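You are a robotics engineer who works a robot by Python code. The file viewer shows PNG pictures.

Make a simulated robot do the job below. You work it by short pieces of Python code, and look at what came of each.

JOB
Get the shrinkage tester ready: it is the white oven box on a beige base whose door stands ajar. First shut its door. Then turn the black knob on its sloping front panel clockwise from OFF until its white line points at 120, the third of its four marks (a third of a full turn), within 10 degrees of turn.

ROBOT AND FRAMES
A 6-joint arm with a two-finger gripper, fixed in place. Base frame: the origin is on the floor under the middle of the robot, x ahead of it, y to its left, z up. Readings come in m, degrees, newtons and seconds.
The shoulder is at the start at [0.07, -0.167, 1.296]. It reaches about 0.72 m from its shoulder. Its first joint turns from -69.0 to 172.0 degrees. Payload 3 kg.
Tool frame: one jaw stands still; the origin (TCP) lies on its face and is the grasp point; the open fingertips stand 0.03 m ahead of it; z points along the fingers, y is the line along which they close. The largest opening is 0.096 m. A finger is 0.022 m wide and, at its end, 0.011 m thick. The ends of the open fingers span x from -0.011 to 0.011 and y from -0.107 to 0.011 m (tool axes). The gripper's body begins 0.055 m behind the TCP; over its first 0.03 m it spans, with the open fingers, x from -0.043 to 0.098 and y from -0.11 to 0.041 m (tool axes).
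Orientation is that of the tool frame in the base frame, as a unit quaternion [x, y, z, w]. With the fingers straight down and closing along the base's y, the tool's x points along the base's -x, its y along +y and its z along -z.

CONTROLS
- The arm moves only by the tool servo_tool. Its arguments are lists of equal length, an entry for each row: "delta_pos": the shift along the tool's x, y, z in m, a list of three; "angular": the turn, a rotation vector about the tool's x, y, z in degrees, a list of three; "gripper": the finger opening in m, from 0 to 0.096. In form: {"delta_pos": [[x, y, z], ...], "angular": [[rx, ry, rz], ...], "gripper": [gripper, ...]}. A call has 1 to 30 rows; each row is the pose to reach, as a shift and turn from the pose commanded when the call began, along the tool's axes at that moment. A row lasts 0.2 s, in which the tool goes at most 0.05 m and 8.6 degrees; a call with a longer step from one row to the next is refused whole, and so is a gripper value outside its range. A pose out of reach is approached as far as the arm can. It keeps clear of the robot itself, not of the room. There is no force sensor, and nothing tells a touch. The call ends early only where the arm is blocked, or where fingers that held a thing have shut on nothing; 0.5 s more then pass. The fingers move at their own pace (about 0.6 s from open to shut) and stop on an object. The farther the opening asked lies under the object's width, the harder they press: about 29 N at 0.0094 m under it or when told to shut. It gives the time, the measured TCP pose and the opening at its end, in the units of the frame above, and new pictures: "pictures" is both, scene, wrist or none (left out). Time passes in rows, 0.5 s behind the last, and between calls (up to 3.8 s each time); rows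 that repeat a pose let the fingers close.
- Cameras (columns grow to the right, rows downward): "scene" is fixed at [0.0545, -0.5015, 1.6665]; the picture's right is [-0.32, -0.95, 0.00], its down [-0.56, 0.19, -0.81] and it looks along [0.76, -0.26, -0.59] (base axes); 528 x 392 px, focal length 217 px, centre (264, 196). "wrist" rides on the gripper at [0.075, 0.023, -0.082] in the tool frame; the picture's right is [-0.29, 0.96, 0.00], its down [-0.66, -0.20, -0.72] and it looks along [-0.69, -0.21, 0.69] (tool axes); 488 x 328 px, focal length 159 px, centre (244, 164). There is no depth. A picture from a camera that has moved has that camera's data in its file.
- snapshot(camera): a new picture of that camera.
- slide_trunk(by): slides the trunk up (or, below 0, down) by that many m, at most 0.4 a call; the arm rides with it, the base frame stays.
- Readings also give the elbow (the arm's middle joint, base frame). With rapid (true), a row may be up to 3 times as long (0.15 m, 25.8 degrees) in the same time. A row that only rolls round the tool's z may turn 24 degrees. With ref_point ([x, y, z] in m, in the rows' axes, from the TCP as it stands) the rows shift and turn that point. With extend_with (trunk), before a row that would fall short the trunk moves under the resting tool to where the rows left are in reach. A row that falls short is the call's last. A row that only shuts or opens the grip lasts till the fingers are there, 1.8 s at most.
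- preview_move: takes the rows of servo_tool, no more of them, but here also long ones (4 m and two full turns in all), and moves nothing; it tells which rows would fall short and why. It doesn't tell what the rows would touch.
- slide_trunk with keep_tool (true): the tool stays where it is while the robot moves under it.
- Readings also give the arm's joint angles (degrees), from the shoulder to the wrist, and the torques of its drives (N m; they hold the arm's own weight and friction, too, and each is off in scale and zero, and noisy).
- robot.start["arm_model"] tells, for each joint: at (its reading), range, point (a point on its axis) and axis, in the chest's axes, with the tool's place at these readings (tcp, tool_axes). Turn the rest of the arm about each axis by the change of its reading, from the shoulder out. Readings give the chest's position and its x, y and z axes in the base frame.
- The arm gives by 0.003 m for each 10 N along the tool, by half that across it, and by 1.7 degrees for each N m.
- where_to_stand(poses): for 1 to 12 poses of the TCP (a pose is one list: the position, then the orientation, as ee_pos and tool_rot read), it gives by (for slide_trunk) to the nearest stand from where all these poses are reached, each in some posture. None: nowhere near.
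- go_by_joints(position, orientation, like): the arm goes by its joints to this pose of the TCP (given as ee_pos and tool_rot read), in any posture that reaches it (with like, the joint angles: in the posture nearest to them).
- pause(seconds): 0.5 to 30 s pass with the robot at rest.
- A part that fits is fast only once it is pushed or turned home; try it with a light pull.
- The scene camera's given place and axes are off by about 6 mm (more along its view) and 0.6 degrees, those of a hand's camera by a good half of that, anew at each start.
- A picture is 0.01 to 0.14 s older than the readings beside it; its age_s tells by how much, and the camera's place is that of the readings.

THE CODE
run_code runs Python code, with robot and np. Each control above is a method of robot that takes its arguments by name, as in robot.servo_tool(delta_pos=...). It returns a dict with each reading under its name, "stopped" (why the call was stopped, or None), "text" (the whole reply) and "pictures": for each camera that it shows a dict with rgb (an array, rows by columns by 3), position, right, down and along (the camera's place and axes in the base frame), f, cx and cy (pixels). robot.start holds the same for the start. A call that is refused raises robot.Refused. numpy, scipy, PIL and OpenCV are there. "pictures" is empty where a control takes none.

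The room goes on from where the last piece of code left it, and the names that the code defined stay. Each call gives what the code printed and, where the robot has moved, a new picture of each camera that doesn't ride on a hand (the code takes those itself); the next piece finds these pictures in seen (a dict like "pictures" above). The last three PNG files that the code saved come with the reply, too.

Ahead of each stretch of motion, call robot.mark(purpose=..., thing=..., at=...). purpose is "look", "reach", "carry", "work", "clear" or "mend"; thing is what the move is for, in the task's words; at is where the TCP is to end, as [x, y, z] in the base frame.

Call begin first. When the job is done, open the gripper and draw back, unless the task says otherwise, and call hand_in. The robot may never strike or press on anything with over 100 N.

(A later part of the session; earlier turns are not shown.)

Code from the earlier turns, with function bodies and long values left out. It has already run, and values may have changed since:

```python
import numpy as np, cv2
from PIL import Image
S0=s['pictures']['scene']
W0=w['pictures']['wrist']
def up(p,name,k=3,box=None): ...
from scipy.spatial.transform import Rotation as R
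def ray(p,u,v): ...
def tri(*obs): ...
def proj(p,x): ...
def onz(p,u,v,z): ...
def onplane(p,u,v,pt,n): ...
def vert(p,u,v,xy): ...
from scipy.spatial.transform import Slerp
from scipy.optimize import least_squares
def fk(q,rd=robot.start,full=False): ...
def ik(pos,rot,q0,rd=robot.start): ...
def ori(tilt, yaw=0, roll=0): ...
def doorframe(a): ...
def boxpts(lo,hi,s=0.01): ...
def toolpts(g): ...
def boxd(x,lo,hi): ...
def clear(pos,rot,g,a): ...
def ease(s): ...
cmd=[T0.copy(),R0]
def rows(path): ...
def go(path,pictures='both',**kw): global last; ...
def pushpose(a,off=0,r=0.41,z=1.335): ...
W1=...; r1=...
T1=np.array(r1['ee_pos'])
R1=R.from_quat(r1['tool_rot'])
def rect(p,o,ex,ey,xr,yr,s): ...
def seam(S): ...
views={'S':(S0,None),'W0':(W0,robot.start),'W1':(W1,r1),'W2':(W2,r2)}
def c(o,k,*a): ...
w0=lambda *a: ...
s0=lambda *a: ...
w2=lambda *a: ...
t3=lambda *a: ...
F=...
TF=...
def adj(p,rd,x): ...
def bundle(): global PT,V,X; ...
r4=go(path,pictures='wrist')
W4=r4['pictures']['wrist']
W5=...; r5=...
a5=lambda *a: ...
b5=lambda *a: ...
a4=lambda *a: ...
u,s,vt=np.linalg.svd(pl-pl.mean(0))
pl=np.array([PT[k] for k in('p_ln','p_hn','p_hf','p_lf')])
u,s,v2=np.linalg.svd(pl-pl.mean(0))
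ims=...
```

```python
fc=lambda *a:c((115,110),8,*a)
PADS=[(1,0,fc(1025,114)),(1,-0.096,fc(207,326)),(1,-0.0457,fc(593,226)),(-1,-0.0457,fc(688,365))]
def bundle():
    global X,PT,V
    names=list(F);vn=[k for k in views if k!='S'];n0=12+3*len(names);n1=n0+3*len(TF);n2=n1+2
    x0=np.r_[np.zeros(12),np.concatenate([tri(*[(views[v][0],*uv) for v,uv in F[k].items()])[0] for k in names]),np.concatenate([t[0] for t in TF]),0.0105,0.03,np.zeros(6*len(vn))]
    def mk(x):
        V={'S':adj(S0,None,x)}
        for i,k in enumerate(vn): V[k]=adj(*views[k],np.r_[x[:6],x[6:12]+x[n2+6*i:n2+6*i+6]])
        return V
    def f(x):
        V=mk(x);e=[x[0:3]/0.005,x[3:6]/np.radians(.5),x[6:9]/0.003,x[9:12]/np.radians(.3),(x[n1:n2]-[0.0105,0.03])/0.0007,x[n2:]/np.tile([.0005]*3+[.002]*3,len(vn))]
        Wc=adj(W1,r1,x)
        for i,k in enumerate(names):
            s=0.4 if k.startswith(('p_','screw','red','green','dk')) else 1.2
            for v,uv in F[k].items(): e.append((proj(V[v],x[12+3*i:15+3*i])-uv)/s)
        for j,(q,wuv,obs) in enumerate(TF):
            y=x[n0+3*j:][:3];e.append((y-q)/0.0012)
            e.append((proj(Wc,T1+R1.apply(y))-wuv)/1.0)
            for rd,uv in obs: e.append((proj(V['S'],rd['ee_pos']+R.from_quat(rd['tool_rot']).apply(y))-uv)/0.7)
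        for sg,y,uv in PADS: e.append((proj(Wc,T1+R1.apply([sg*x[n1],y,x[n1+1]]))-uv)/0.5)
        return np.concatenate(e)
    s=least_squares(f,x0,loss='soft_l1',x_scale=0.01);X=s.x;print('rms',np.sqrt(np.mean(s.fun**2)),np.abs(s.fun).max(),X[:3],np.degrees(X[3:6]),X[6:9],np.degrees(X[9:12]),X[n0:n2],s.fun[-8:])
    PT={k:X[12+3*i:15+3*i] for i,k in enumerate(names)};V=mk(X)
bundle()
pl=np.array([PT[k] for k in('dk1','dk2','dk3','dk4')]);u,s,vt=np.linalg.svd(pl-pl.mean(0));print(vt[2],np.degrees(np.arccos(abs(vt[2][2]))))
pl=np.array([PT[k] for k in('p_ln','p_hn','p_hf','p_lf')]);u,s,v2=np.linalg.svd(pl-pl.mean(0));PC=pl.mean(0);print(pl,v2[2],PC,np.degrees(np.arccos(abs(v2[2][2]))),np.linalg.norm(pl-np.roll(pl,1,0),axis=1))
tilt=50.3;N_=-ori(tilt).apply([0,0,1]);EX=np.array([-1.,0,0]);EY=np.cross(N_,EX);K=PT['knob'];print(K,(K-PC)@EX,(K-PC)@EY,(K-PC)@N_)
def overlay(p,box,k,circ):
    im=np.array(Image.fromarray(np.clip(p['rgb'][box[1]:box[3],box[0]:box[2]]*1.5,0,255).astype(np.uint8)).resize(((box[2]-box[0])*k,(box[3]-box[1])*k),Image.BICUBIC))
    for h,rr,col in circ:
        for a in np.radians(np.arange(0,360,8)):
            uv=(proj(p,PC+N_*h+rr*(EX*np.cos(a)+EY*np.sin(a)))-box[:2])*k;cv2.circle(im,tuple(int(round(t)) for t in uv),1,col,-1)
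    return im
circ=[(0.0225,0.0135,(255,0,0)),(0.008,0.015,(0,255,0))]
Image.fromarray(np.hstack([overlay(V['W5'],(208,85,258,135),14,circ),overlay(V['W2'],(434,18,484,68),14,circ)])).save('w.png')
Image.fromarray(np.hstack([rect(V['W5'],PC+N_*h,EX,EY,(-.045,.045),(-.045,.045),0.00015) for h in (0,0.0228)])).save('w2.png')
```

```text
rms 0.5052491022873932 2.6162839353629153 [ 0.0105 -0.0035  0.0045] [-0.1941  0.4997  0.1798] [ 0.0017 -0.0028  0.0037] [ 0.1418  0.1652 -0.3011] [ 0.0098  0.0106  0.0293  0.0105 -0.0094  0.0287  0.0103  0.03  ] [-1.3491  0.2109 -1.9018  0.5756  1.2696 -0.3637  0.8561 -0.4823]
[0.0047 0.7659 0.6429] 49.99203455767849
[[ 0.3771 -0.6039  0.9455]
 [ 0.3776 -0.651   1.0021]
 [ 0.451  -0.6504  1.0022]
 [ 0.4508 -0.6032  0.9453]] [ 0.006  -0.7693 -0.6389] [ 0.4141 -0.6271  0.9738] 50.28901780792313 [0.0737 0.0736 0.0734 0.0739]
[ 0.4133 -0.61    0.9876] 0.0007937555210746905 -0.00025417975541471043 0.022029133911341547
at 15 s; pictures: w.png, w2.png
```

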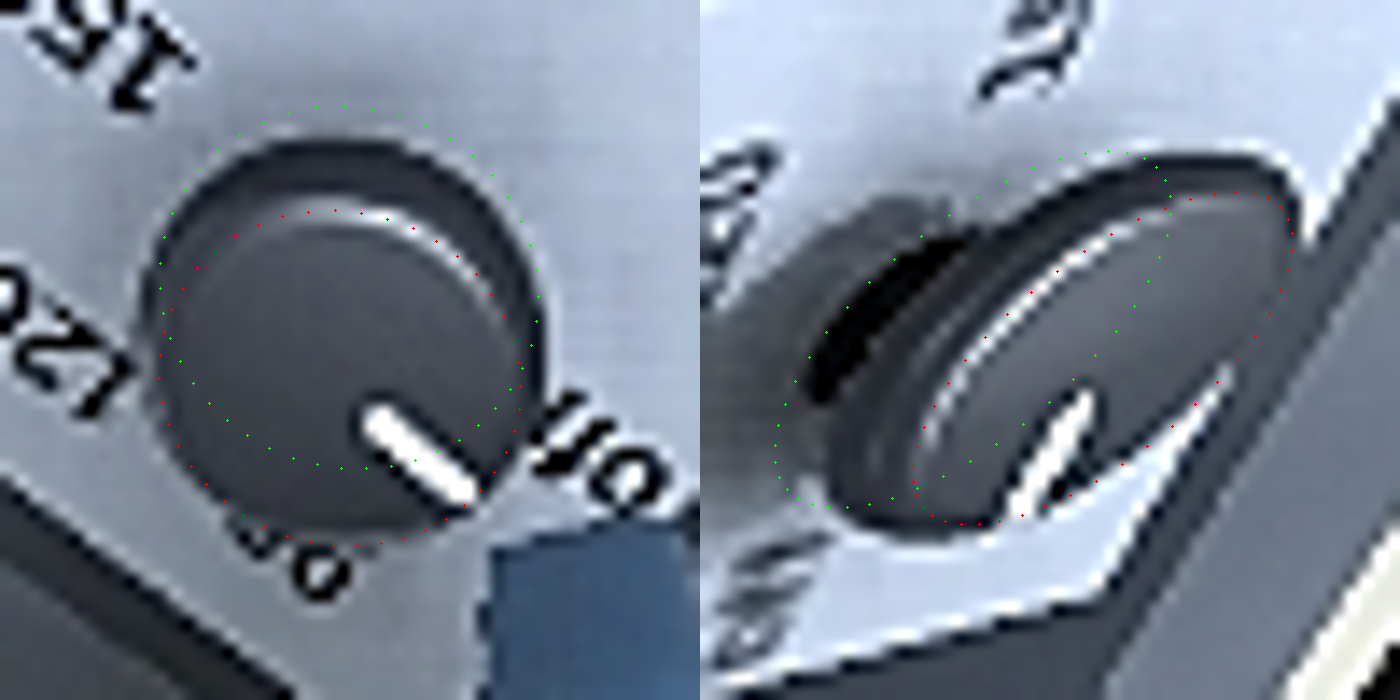

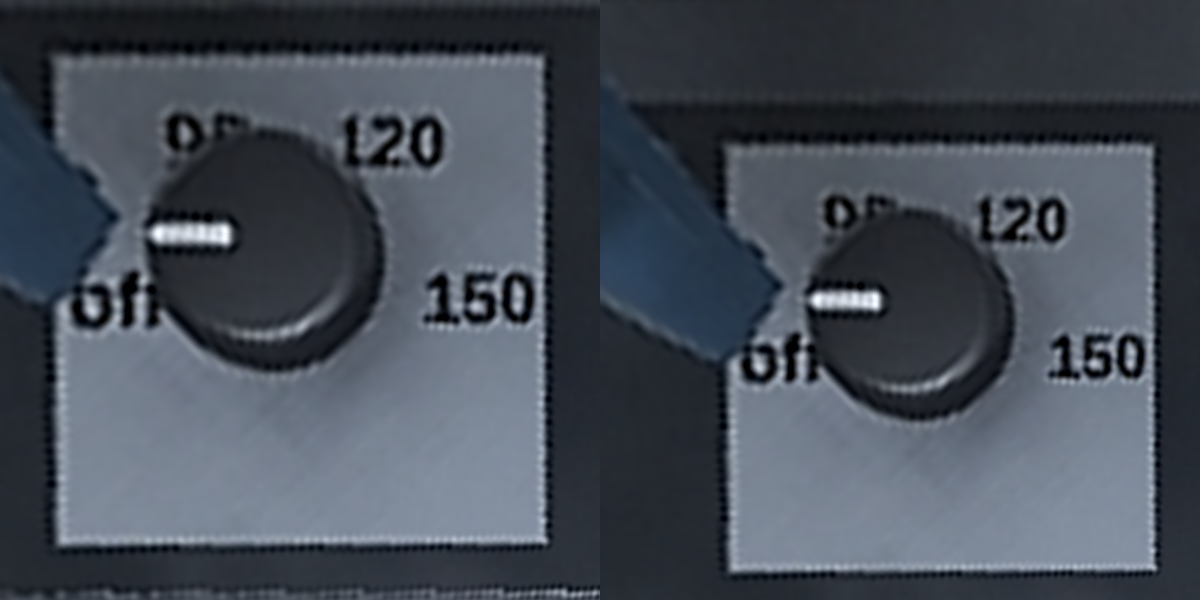

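```python
hb=tri((V['S'],*c((235,225),10,305,450)),(V['W2'],*t3(1185,270)),(V['W4'],*t3(885,47)));ht=tri((V['S'],*c((235,225),10,315,175)),(V['W2'],*t3(1030,425)),(V['W4'],*t3(740,290)));print(hb,ht,PT['hf_bot'])
def hclear(p,r,g):
    x=p+r.apply(np.vstack([toolpts(g)[0],boxpts([-.027,-.118,-.10],[.027,.03,-.053],.005),boxpts([-.045,-.045,-.24],[.045,.045,-.06])]))
    return round(boxd(x,[.417,-.69,1.088],[.44,-.622,1.25]),4),round(boxd(x,[.32,-.73,1.05],[.77,-.681,1.39]),4),round(x[:,2].min(),3)
def kp(roll,h=0.035,off=0.0155):
    r=ori(tilt,0,roll);return PC+N_*h+r.apply([0,off,0]),r
q=r5['joint angles']
for ro in (20,25,30,60,90,120,145,150):
    p,r=kp(ro);q,e=ik(p,r,q,r5);print(ro,p,np.round(q,1),hclear(p,r,0.046 if ro<=30 else .031))
```

```text
(array([ 0.4233, -0.6337,  1.1131]), [0.0021, 0.0022, 0.0008]) (array([ 0.4263, -0.6358,  1.231 ]), [0.0014, 0.0016, 0.0004]) [ 0.4276 -0.6825  1.1015]
20 [ 0.4194 -0.5909  0.9849] [-23.7 125.8  -0.   87.6  73.7 -74.4  36.2] (np.float64(0.0085), np.float64(0.0504), np.float64(0.955))
25 [ 0.4207 -0.5912  0.9853] [-24.1 126.3  -0.   87.1  74.2 -74.   41.1] (np.float64(0.0152), np.float64(0.0509), np.float64(0.955))
30 [ 0.4219 -0.5916  0.9858] [-24.5 126.7  -0.   86.6  74.7 -73.7  46. ] (np.float64(0.021), np.float64(0.0517), np.float64(0.955))
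60 [ 0.4275 -0.5952  0.9902] [-26.6 128.8   0.   83.7  77.3 -71.8  74.7] (np.float64(0.0363), np.float64(0.0703), np.float64(0.959))
90 [ 0.4296 -0.6002  0.9961] [-27.6 129.9   0.   81.2  79.  -70.9 102.9] (np.float64(0.0436), np.float64(0.0821), np.float64(0.969))
120 [ 0.4275 -0.6051  1.0021] [-27.2 129.7   0.   80.   79.3 -70.9 131.3] (np.float64(0.0241), np.float64(0.0703), np.float64(0.959))
145 [ 0.423  -0.6083  1.0059] [-25.8 128.7   0.   80.2  78.4 -71.7 155.4] (np.float64(0.0205), np.float64(0.0651), np.float64(0.953))
150 [ 0.4219 -0.6088  1.0065] [-25.4 128.4   0.   80.4  78.1 -71.9 160.3] (np.float64(0.0232), np.float64(0.0647), np.float64(0.951))
at 15 s; pictures: none, as the robot has not moved
```

```python
cmd[:]=[np.array(r5['ee_pos']),R.from_quat(r5['tool_rot'])]
p0,ro=cmd;pg,rg=kp(30,0.035,0.0168)
c2=kp(30,0.045,0.023)[0];c1=(p0+kp(30,0.06,0.023)[0])/2
N=8;path=[]
for i in range(1,N+1):
    s=ease(i/N);p=(1-s)**3*p0+3*(1-s)**2*s*c1+3*(1-s)*s*s*c2+s**3*pg
    path.append((p,Slerp([0,1],R.concatenate([ro,rg]))(s),0.046));print(rg.inv().apply(PC-p))
robot.mark(purpose='reach',thing='black knob',at=pg.tolist())
r6=go(path);W6=adj(r6['pictures']['wrist'],r6,X);print(cmd[0],cmd[1].as_quat())
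circ=[(0.0225,0.0135,(255,0,0)),(0.014,0.0155,(0,255,0))]
Image.fromarray(overlay(W6,(160,70,290,190),9,circ)).save('w.png')
Image.fromarray(np.hstack([rect(W6,PC+N_*h,EX,EY,(-.045,.045),(-.045,.045),0.00015) for h in (0,0.0228)])).save('w2.png')
```

```text
[ 0.0009 -0.0156  0.0979]
[ 0.0008 -0.0169  0.0901]
[ 0.0005 -0.0185  0.0781]
[ 0.0003 -0.0197  0.0639]
[ 0.0001 -0.02    0.0508]
[ 0.     -0.019   0.0414]
[ 0.     -0.0175  0.0364]
[ 0.     -0.0168  0.035 ]
time_s: 16.4
ee_pos: [0.4239, -0.5921, 0.9836]
tool_rot: [0.233, 0.876, -0.408, 0.111]
finger_gap: 0.0455
joint angles: [-24.0, 126.8, 0.0, 87.5, 74.7, -74.0, 46.3]
joint torques: [12.64, 6.39, 0.02, -4.96, -1.01, -0.44, -0.15]
elbow: [0.1595, -0.3759, 1.1481]
joints allow a turn about the tool's z of: [120.0, -210.0]
trunk travel left (down, up): [-0.594, 0.346]
chest position: [-0.0004, -0.0022, 1.0183]
chest axes: [[1.0, 0.0, -0.0006], [0.0, 1.0, 0.0028], [0.0006, -0.0028, 1.0]]
[ 0.4225 -0.5909  0.9849] [ 0.2343  0.8744 -0.4105  0.11  ]
at 16 s; pictures: scene, w.png, w2.png
```

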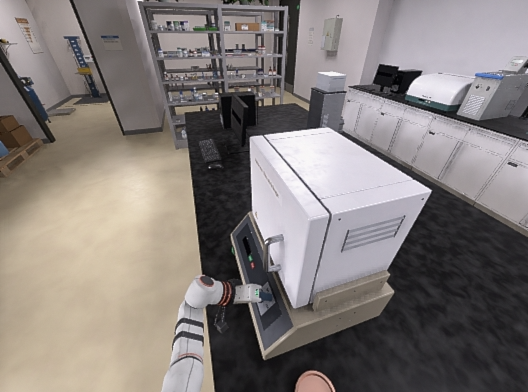

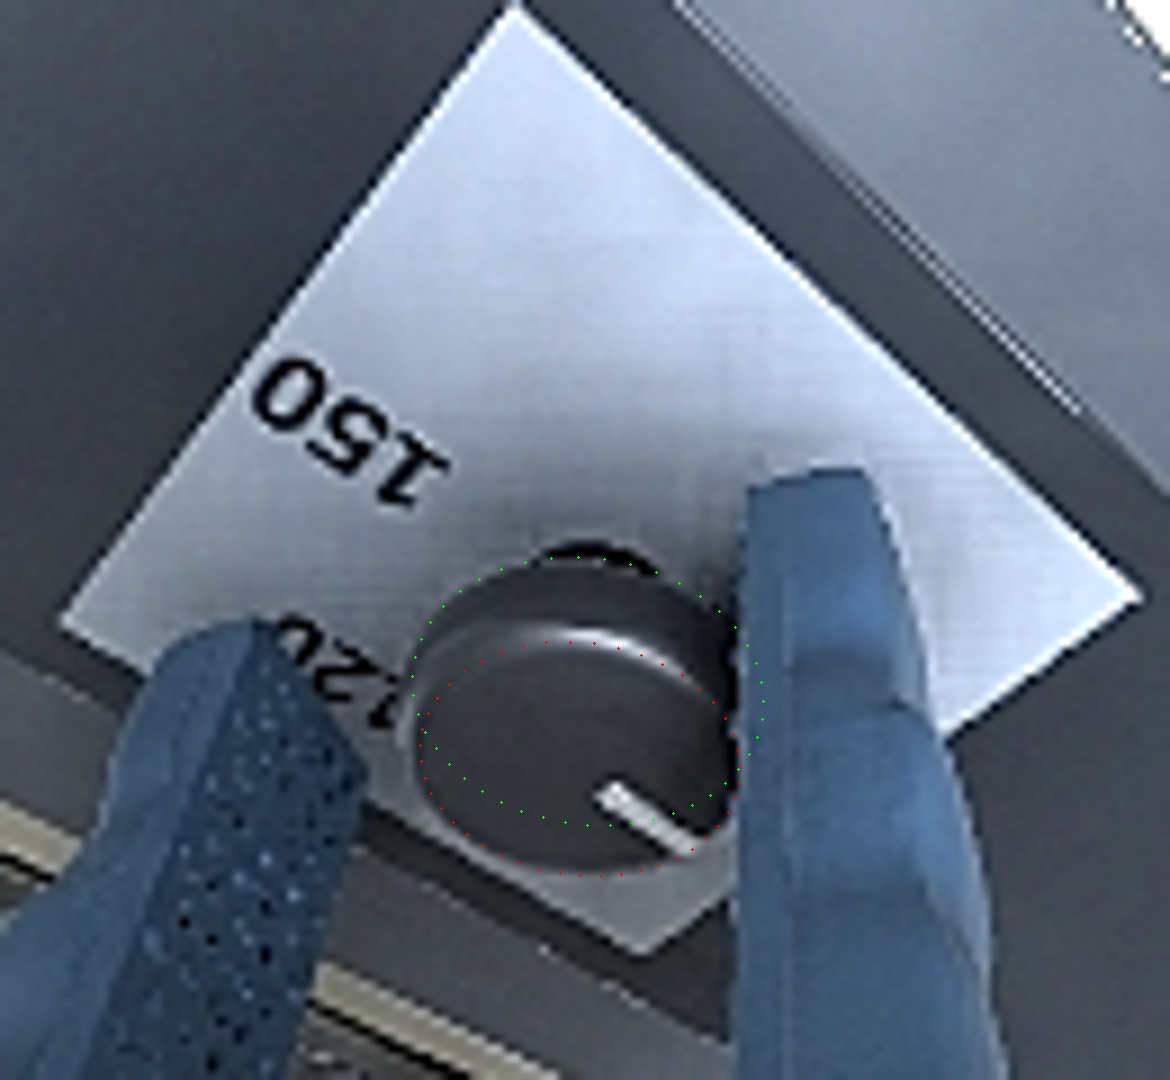

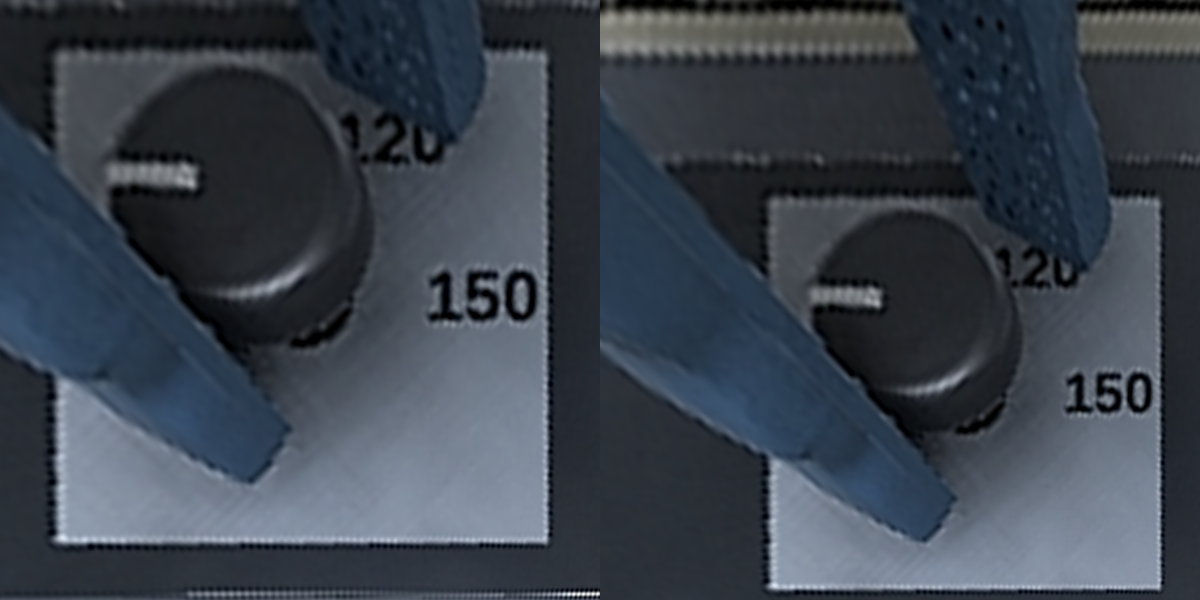

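```python
PC=PC+EX*0.0003+EY*0.0003
cmd[0]=np.array(r6['ee_pos'])
robot.mark(purpose='work',thing='black knob',at=kp(150,0.034,0.0153)[0].tolist())
pg,rg=kp(30,0.034,0.0153)
r7=go([(pg,rg,0.034),(pg,rg,0.018)],pictures='wrist')
gap=r7['finger_gap']
if 0.025<gap<0.035 and not r7['stopped']:
    N=14;path=[]
    for i in range(1,N+1):
        path.append((*kp(30+120*ease(i/N),0.034,gap/2),0.018))
    try:
        pv=robot.preview_move(**rows(path))['text']
    except robot.Refused as e: pv=str(e)
    print(pv)
    N=22;path=[(*kp(30+120*ease(i/N),0.034,gap/2),0.018) for i in range(1,N+1)]
    if 'every row' in pv:
        r8=go(path);W8=adj(r8['pictures']['wrist'],r8,X);print(cmd[0],cmd[1].as_quat())
        W7=adj(r7['pictures']['wrist'],r7,X)
        Image.fromarray(np.hstack([overlay(w,(160,70,290,190),6,circ) for w in (W7,W8)])).save('w.png')
        Image.fromarray(np.hstack([rect(w,PC+N_*0.0228,EX,EY,(-.045,.045),(-.045,.045),0.00015) for w in (W7,W8)])).save('w2.png')
```

```text
time_s: 17.1
ee_pos: [0.4226, -0.5911, 0.9853]
tool_rot: [0.232, 0.876, -0.408, 0.11]
finger_gap: 0.0313
joint angles: [-23.1, 126.3, 0.0, 88.0, 74.3, -74.5, 46.0]
joint torques: [13.46, 6.99, -0.08, -6.21, -1.25, -1.12, -0.24]
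elbow: [0.1568, -0.3776, 1.1492]
joints allow a turn about the tool's z of: [120.0, -210.0]
trunk travel left (down, up): [-0.594, 0.346]
chest position: [0.0021, -0.0035, 1.0166]
chest axes: [[1.0, 0.0003, -0.0012], [-0.0003, 1.0, 0.0028], [0.0012, -0.0028, 1.0]]
every row is in reach
time_s: 21.8
ee_pos: [0.4219, -0.6087, 1.005]
tool_rot: [0.873, 0.236, -0.105, 0.413]
finger_gap: 0.0313
joint angles: [-22.9, 127.1, 0.0, 82.9, 75.8, -73.2, 161.2]
joint torques: [12.18, 6.4, -0.11, -6.18, -0.62, -1.82, -0.19]
elbow: [0.1572, -0.3765, 1.1504]
joints allow a turn about the tool's z of: [10.0, -330.0]
trunk travel left (down, up): [-0.594, 0.346]
chest position: [0.0018, -0.0027, 1.017]
chest axes: [[1.0, 0.0002, -0.002], [-0.0002, 1.0, 0.0029], [0.002, -0.0029, 1.0]]
[ 0.4216 -0.6098  1.0061] [ 0.8744  0.2343 -0.11    0.4105]
at 22 s; pictures: scene, w.png, w2.png
```

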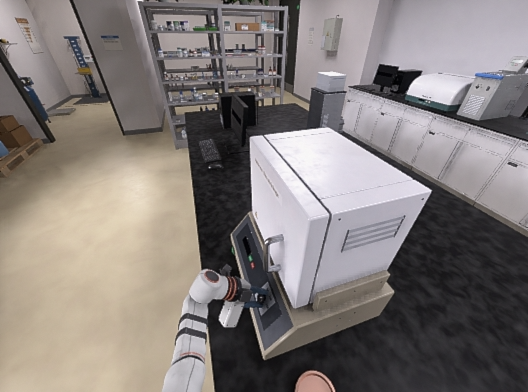

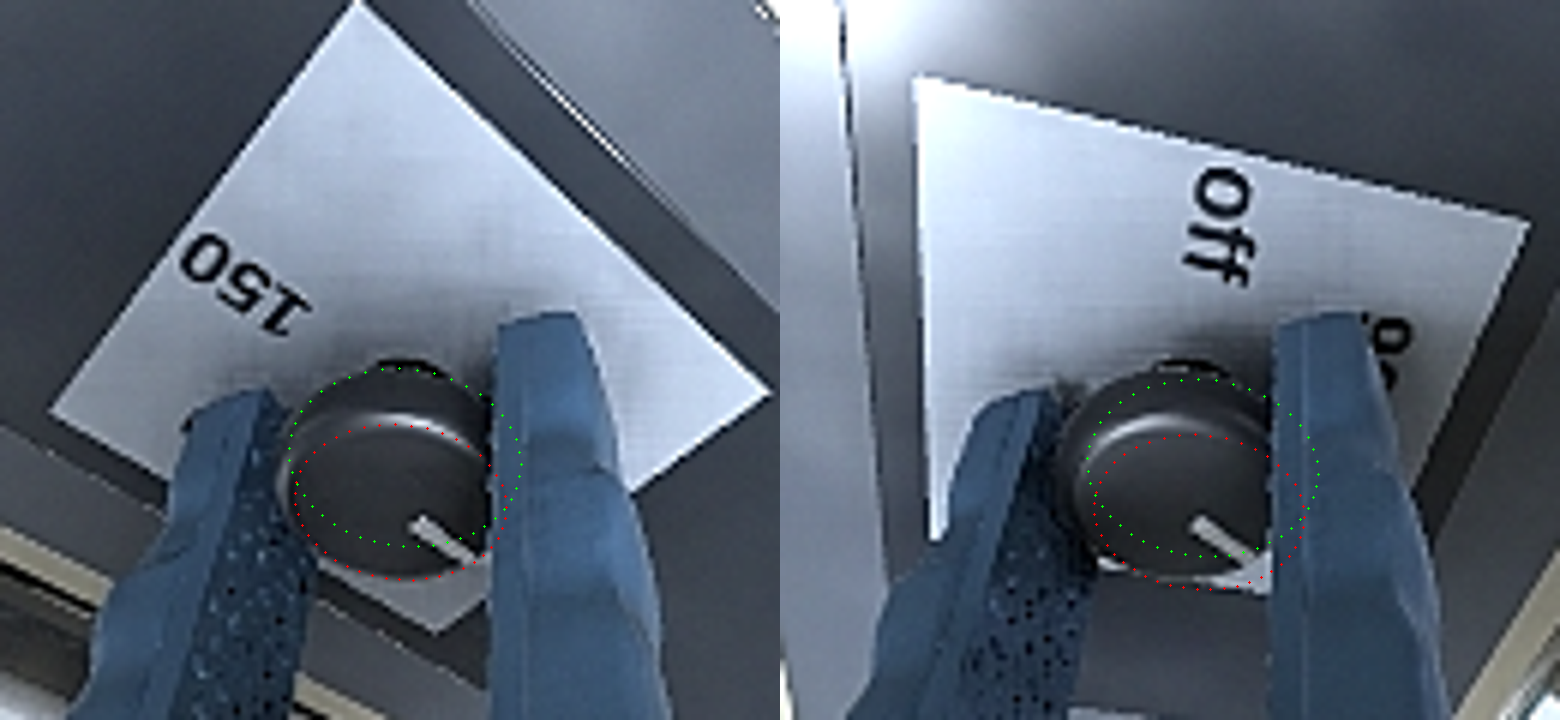

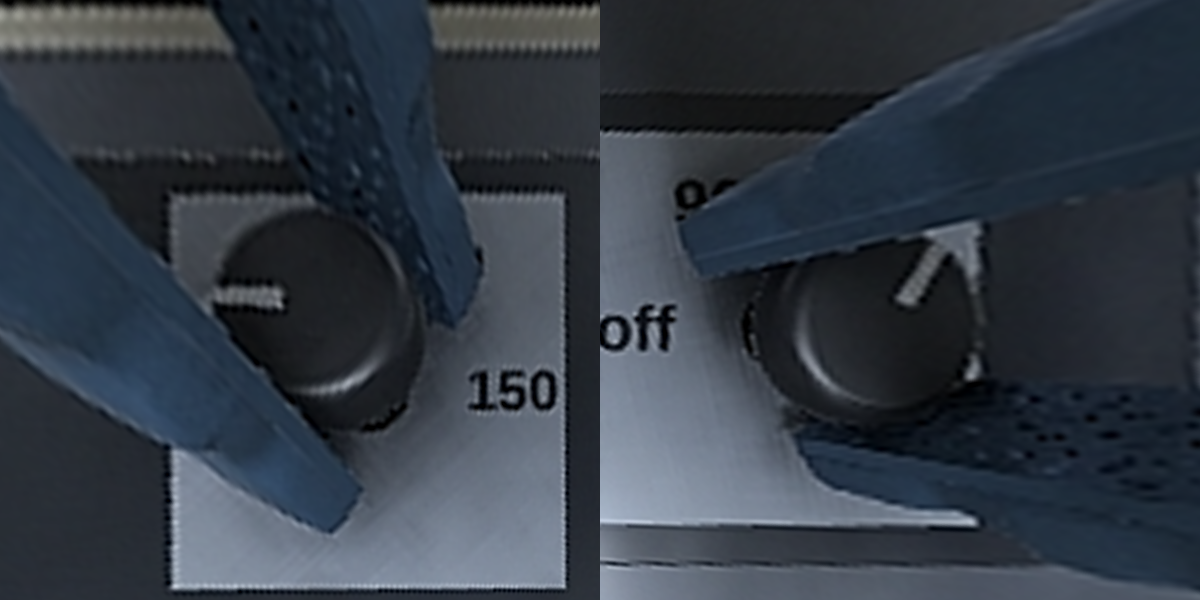

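```python
path=[(*kp(150,0.034,0.0157),0.042),(*kp(150,0.034,0.0185),0.048),(*kp(150,0.037,0.021),0.048)]
for h,g in ((0.048,0.048),(0.067,0.048),(0.092,0.065),(0.117,0.085),(0.137,0.096),(0.148,0.096),(0.151,0.096)):
    path.append((*kp(150,h,0.022),g))
pv=robot.preview_move(**rows(path))['text'];print(pv,[hclear(*x)[0] for x in path])
if 'every row' in pv:
    robot.mark(purpose='clear',thing='black knob',at=path[-1][0].tolist())
    r9=go(path);W9=adj(r9['pictures']['wrist'],r9,X);S9=r9['pictures']['scene']
    up(W9,'w.png',3);seam(S9);up(S9,'s.png',3)
    Image.fromarray(np.hstack([rect(W9,PC+N_*h,EX,EY,(-.045,.045),(-.045,.045),0.00015) for h in (0,0.0228)])).save('w2.png')
```

```text
every row is in reach [np.float64(0.0224), np.float64(0.0204), np.float64(0.0206), np.float64(0.0277), np.float64(0.0419), np.float64(0.0504), np.float64(0.0513), np.float64(0.0586), np.float64(0.0649), np.float64(0.0669)]
time_s: 24.4
ee_pos: [0.4238, -0.5224, 1.0862]
tool_rot: [0.874, 0.235, -0.109, 0.412]
finger_gap: 0.0959
joint angles: [-15.2, 143.7, 0.0, 90.5, 91.9, -80.2, 162.4]
joint torques: [11.97, 5.38, -0.05, -6.18, -0.77, -0.27, -0.21]
elbow: [0.1501, -0.3194, 1.2147]
joints allow a turn about the tool's z of: [10.0, -330.0]
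trunk travel left (down, up): [-0.594, 0.346]
chest position: [-0.0002, -0.0022, 1.0164]
chest axes: [[1.0, 0.0, -0.0005], [0.0, 1.0, 0.0024], [0.0005, -0.0024, 1.0]]
0.335 centre -0.7272 dark width 0.0054 60
0.37 centre -0.7279 dark width 0.0064 50
0.4 centre -0.7282 dark width 0.0059 69
0.55 centre -0.7301 dark width 0.0057 87
0.62 centre -0.7308 dark width 0.0054 97
0.7 centre -0.7321 dark width 0.0053 102
0.74 centre -0.7326 dark width 0.0055 99
at 24 s; pictures: scene, w.png, s.png, w2.png
```

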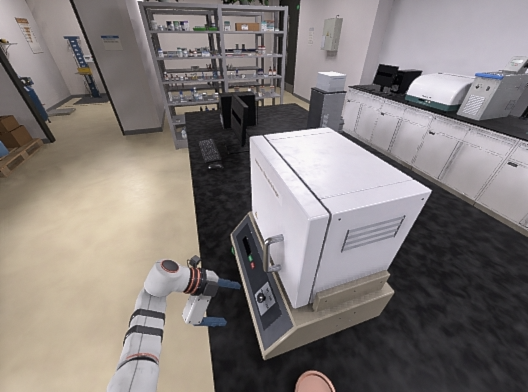

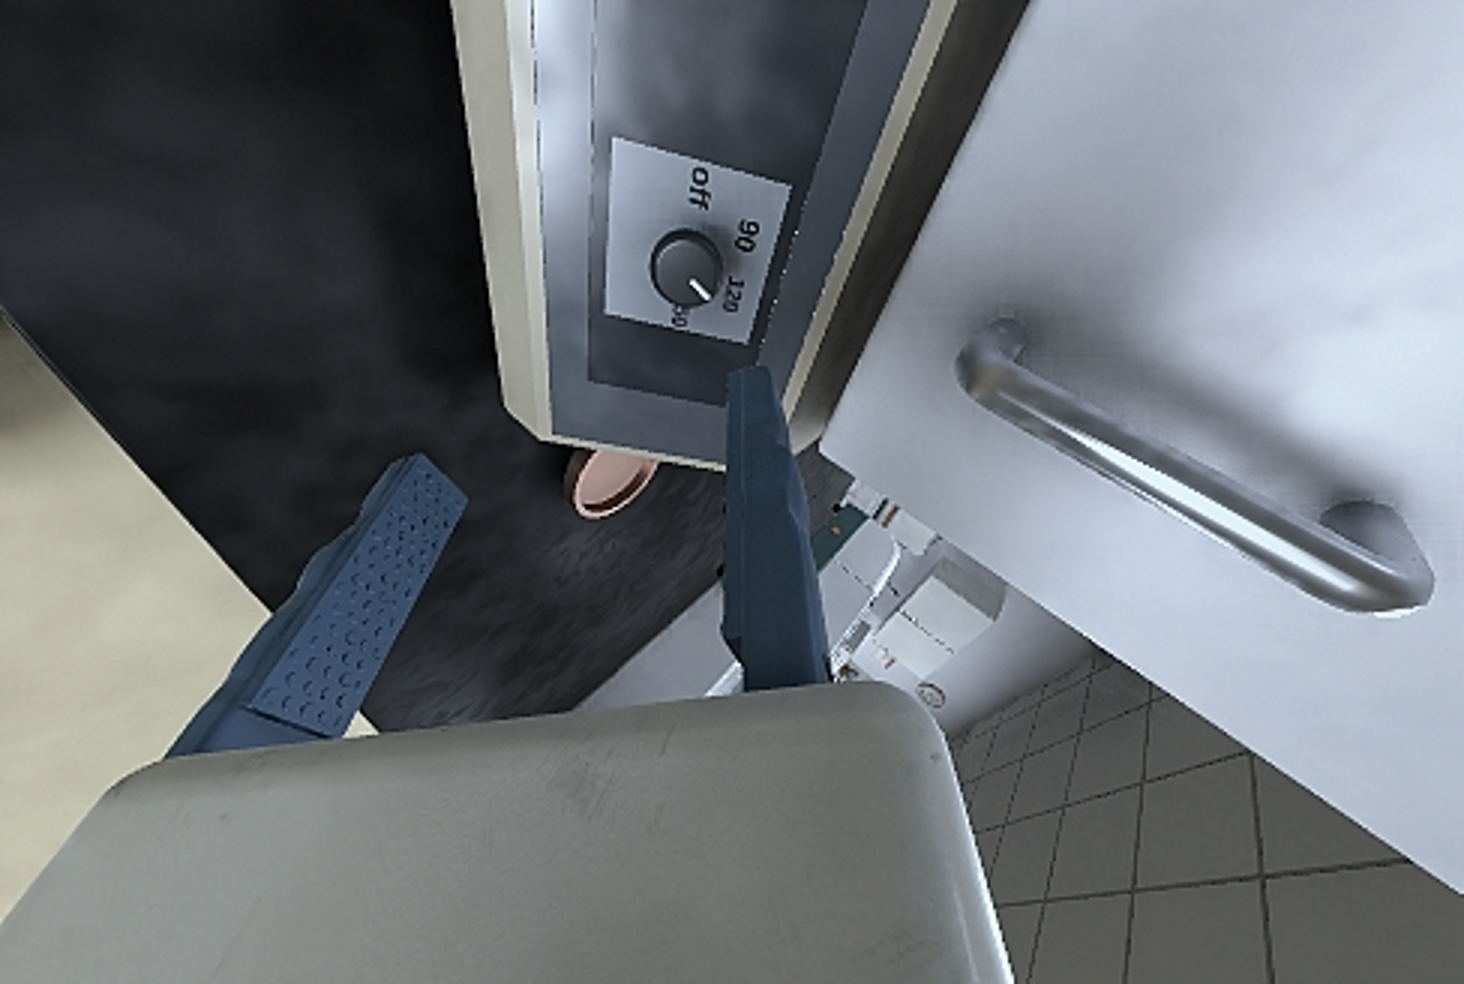

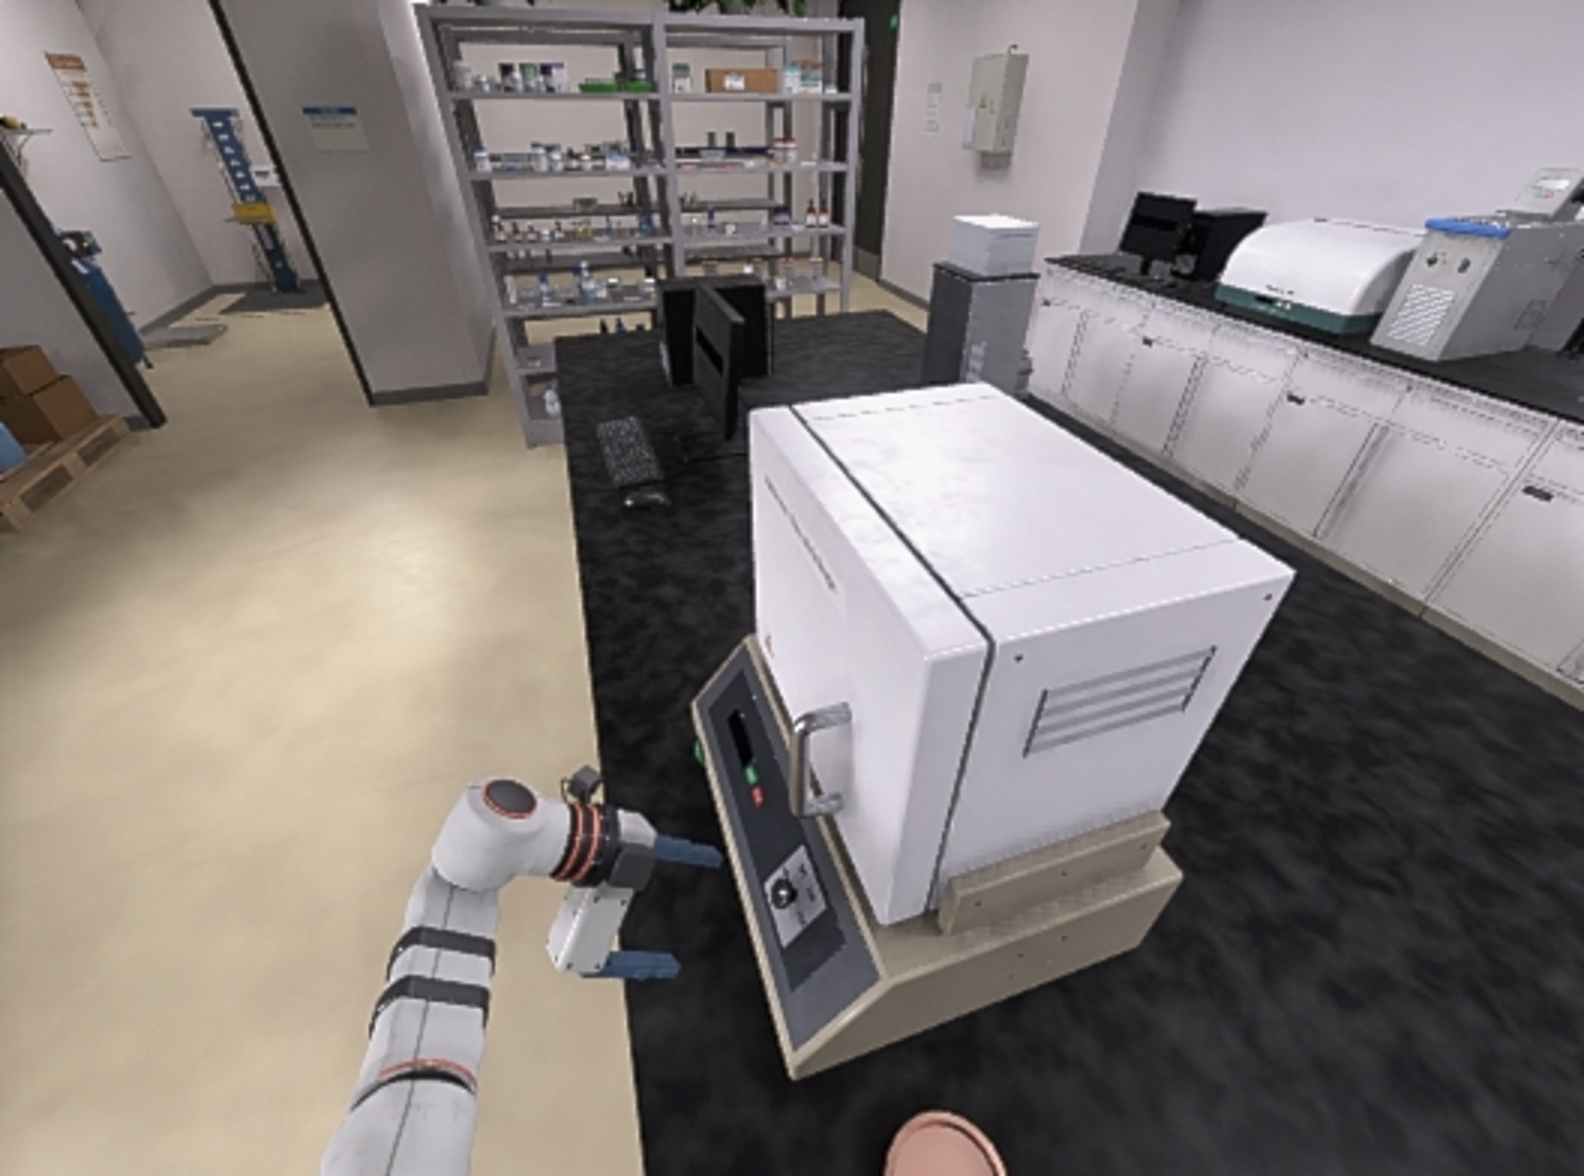

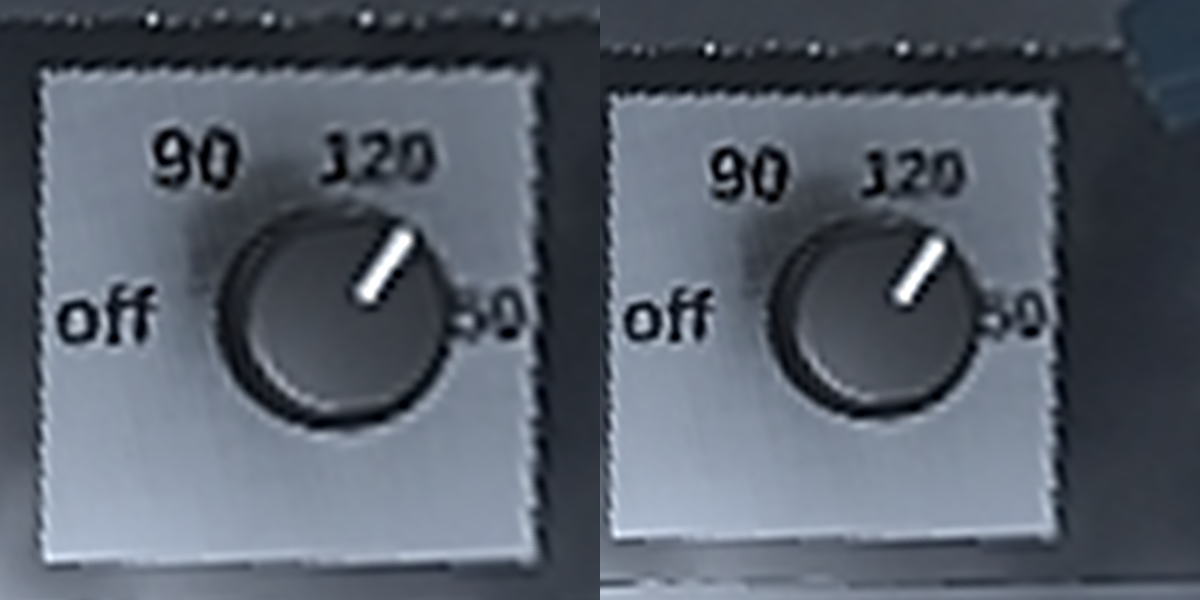

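Request:
hand_in()

```text
Handed in.
```

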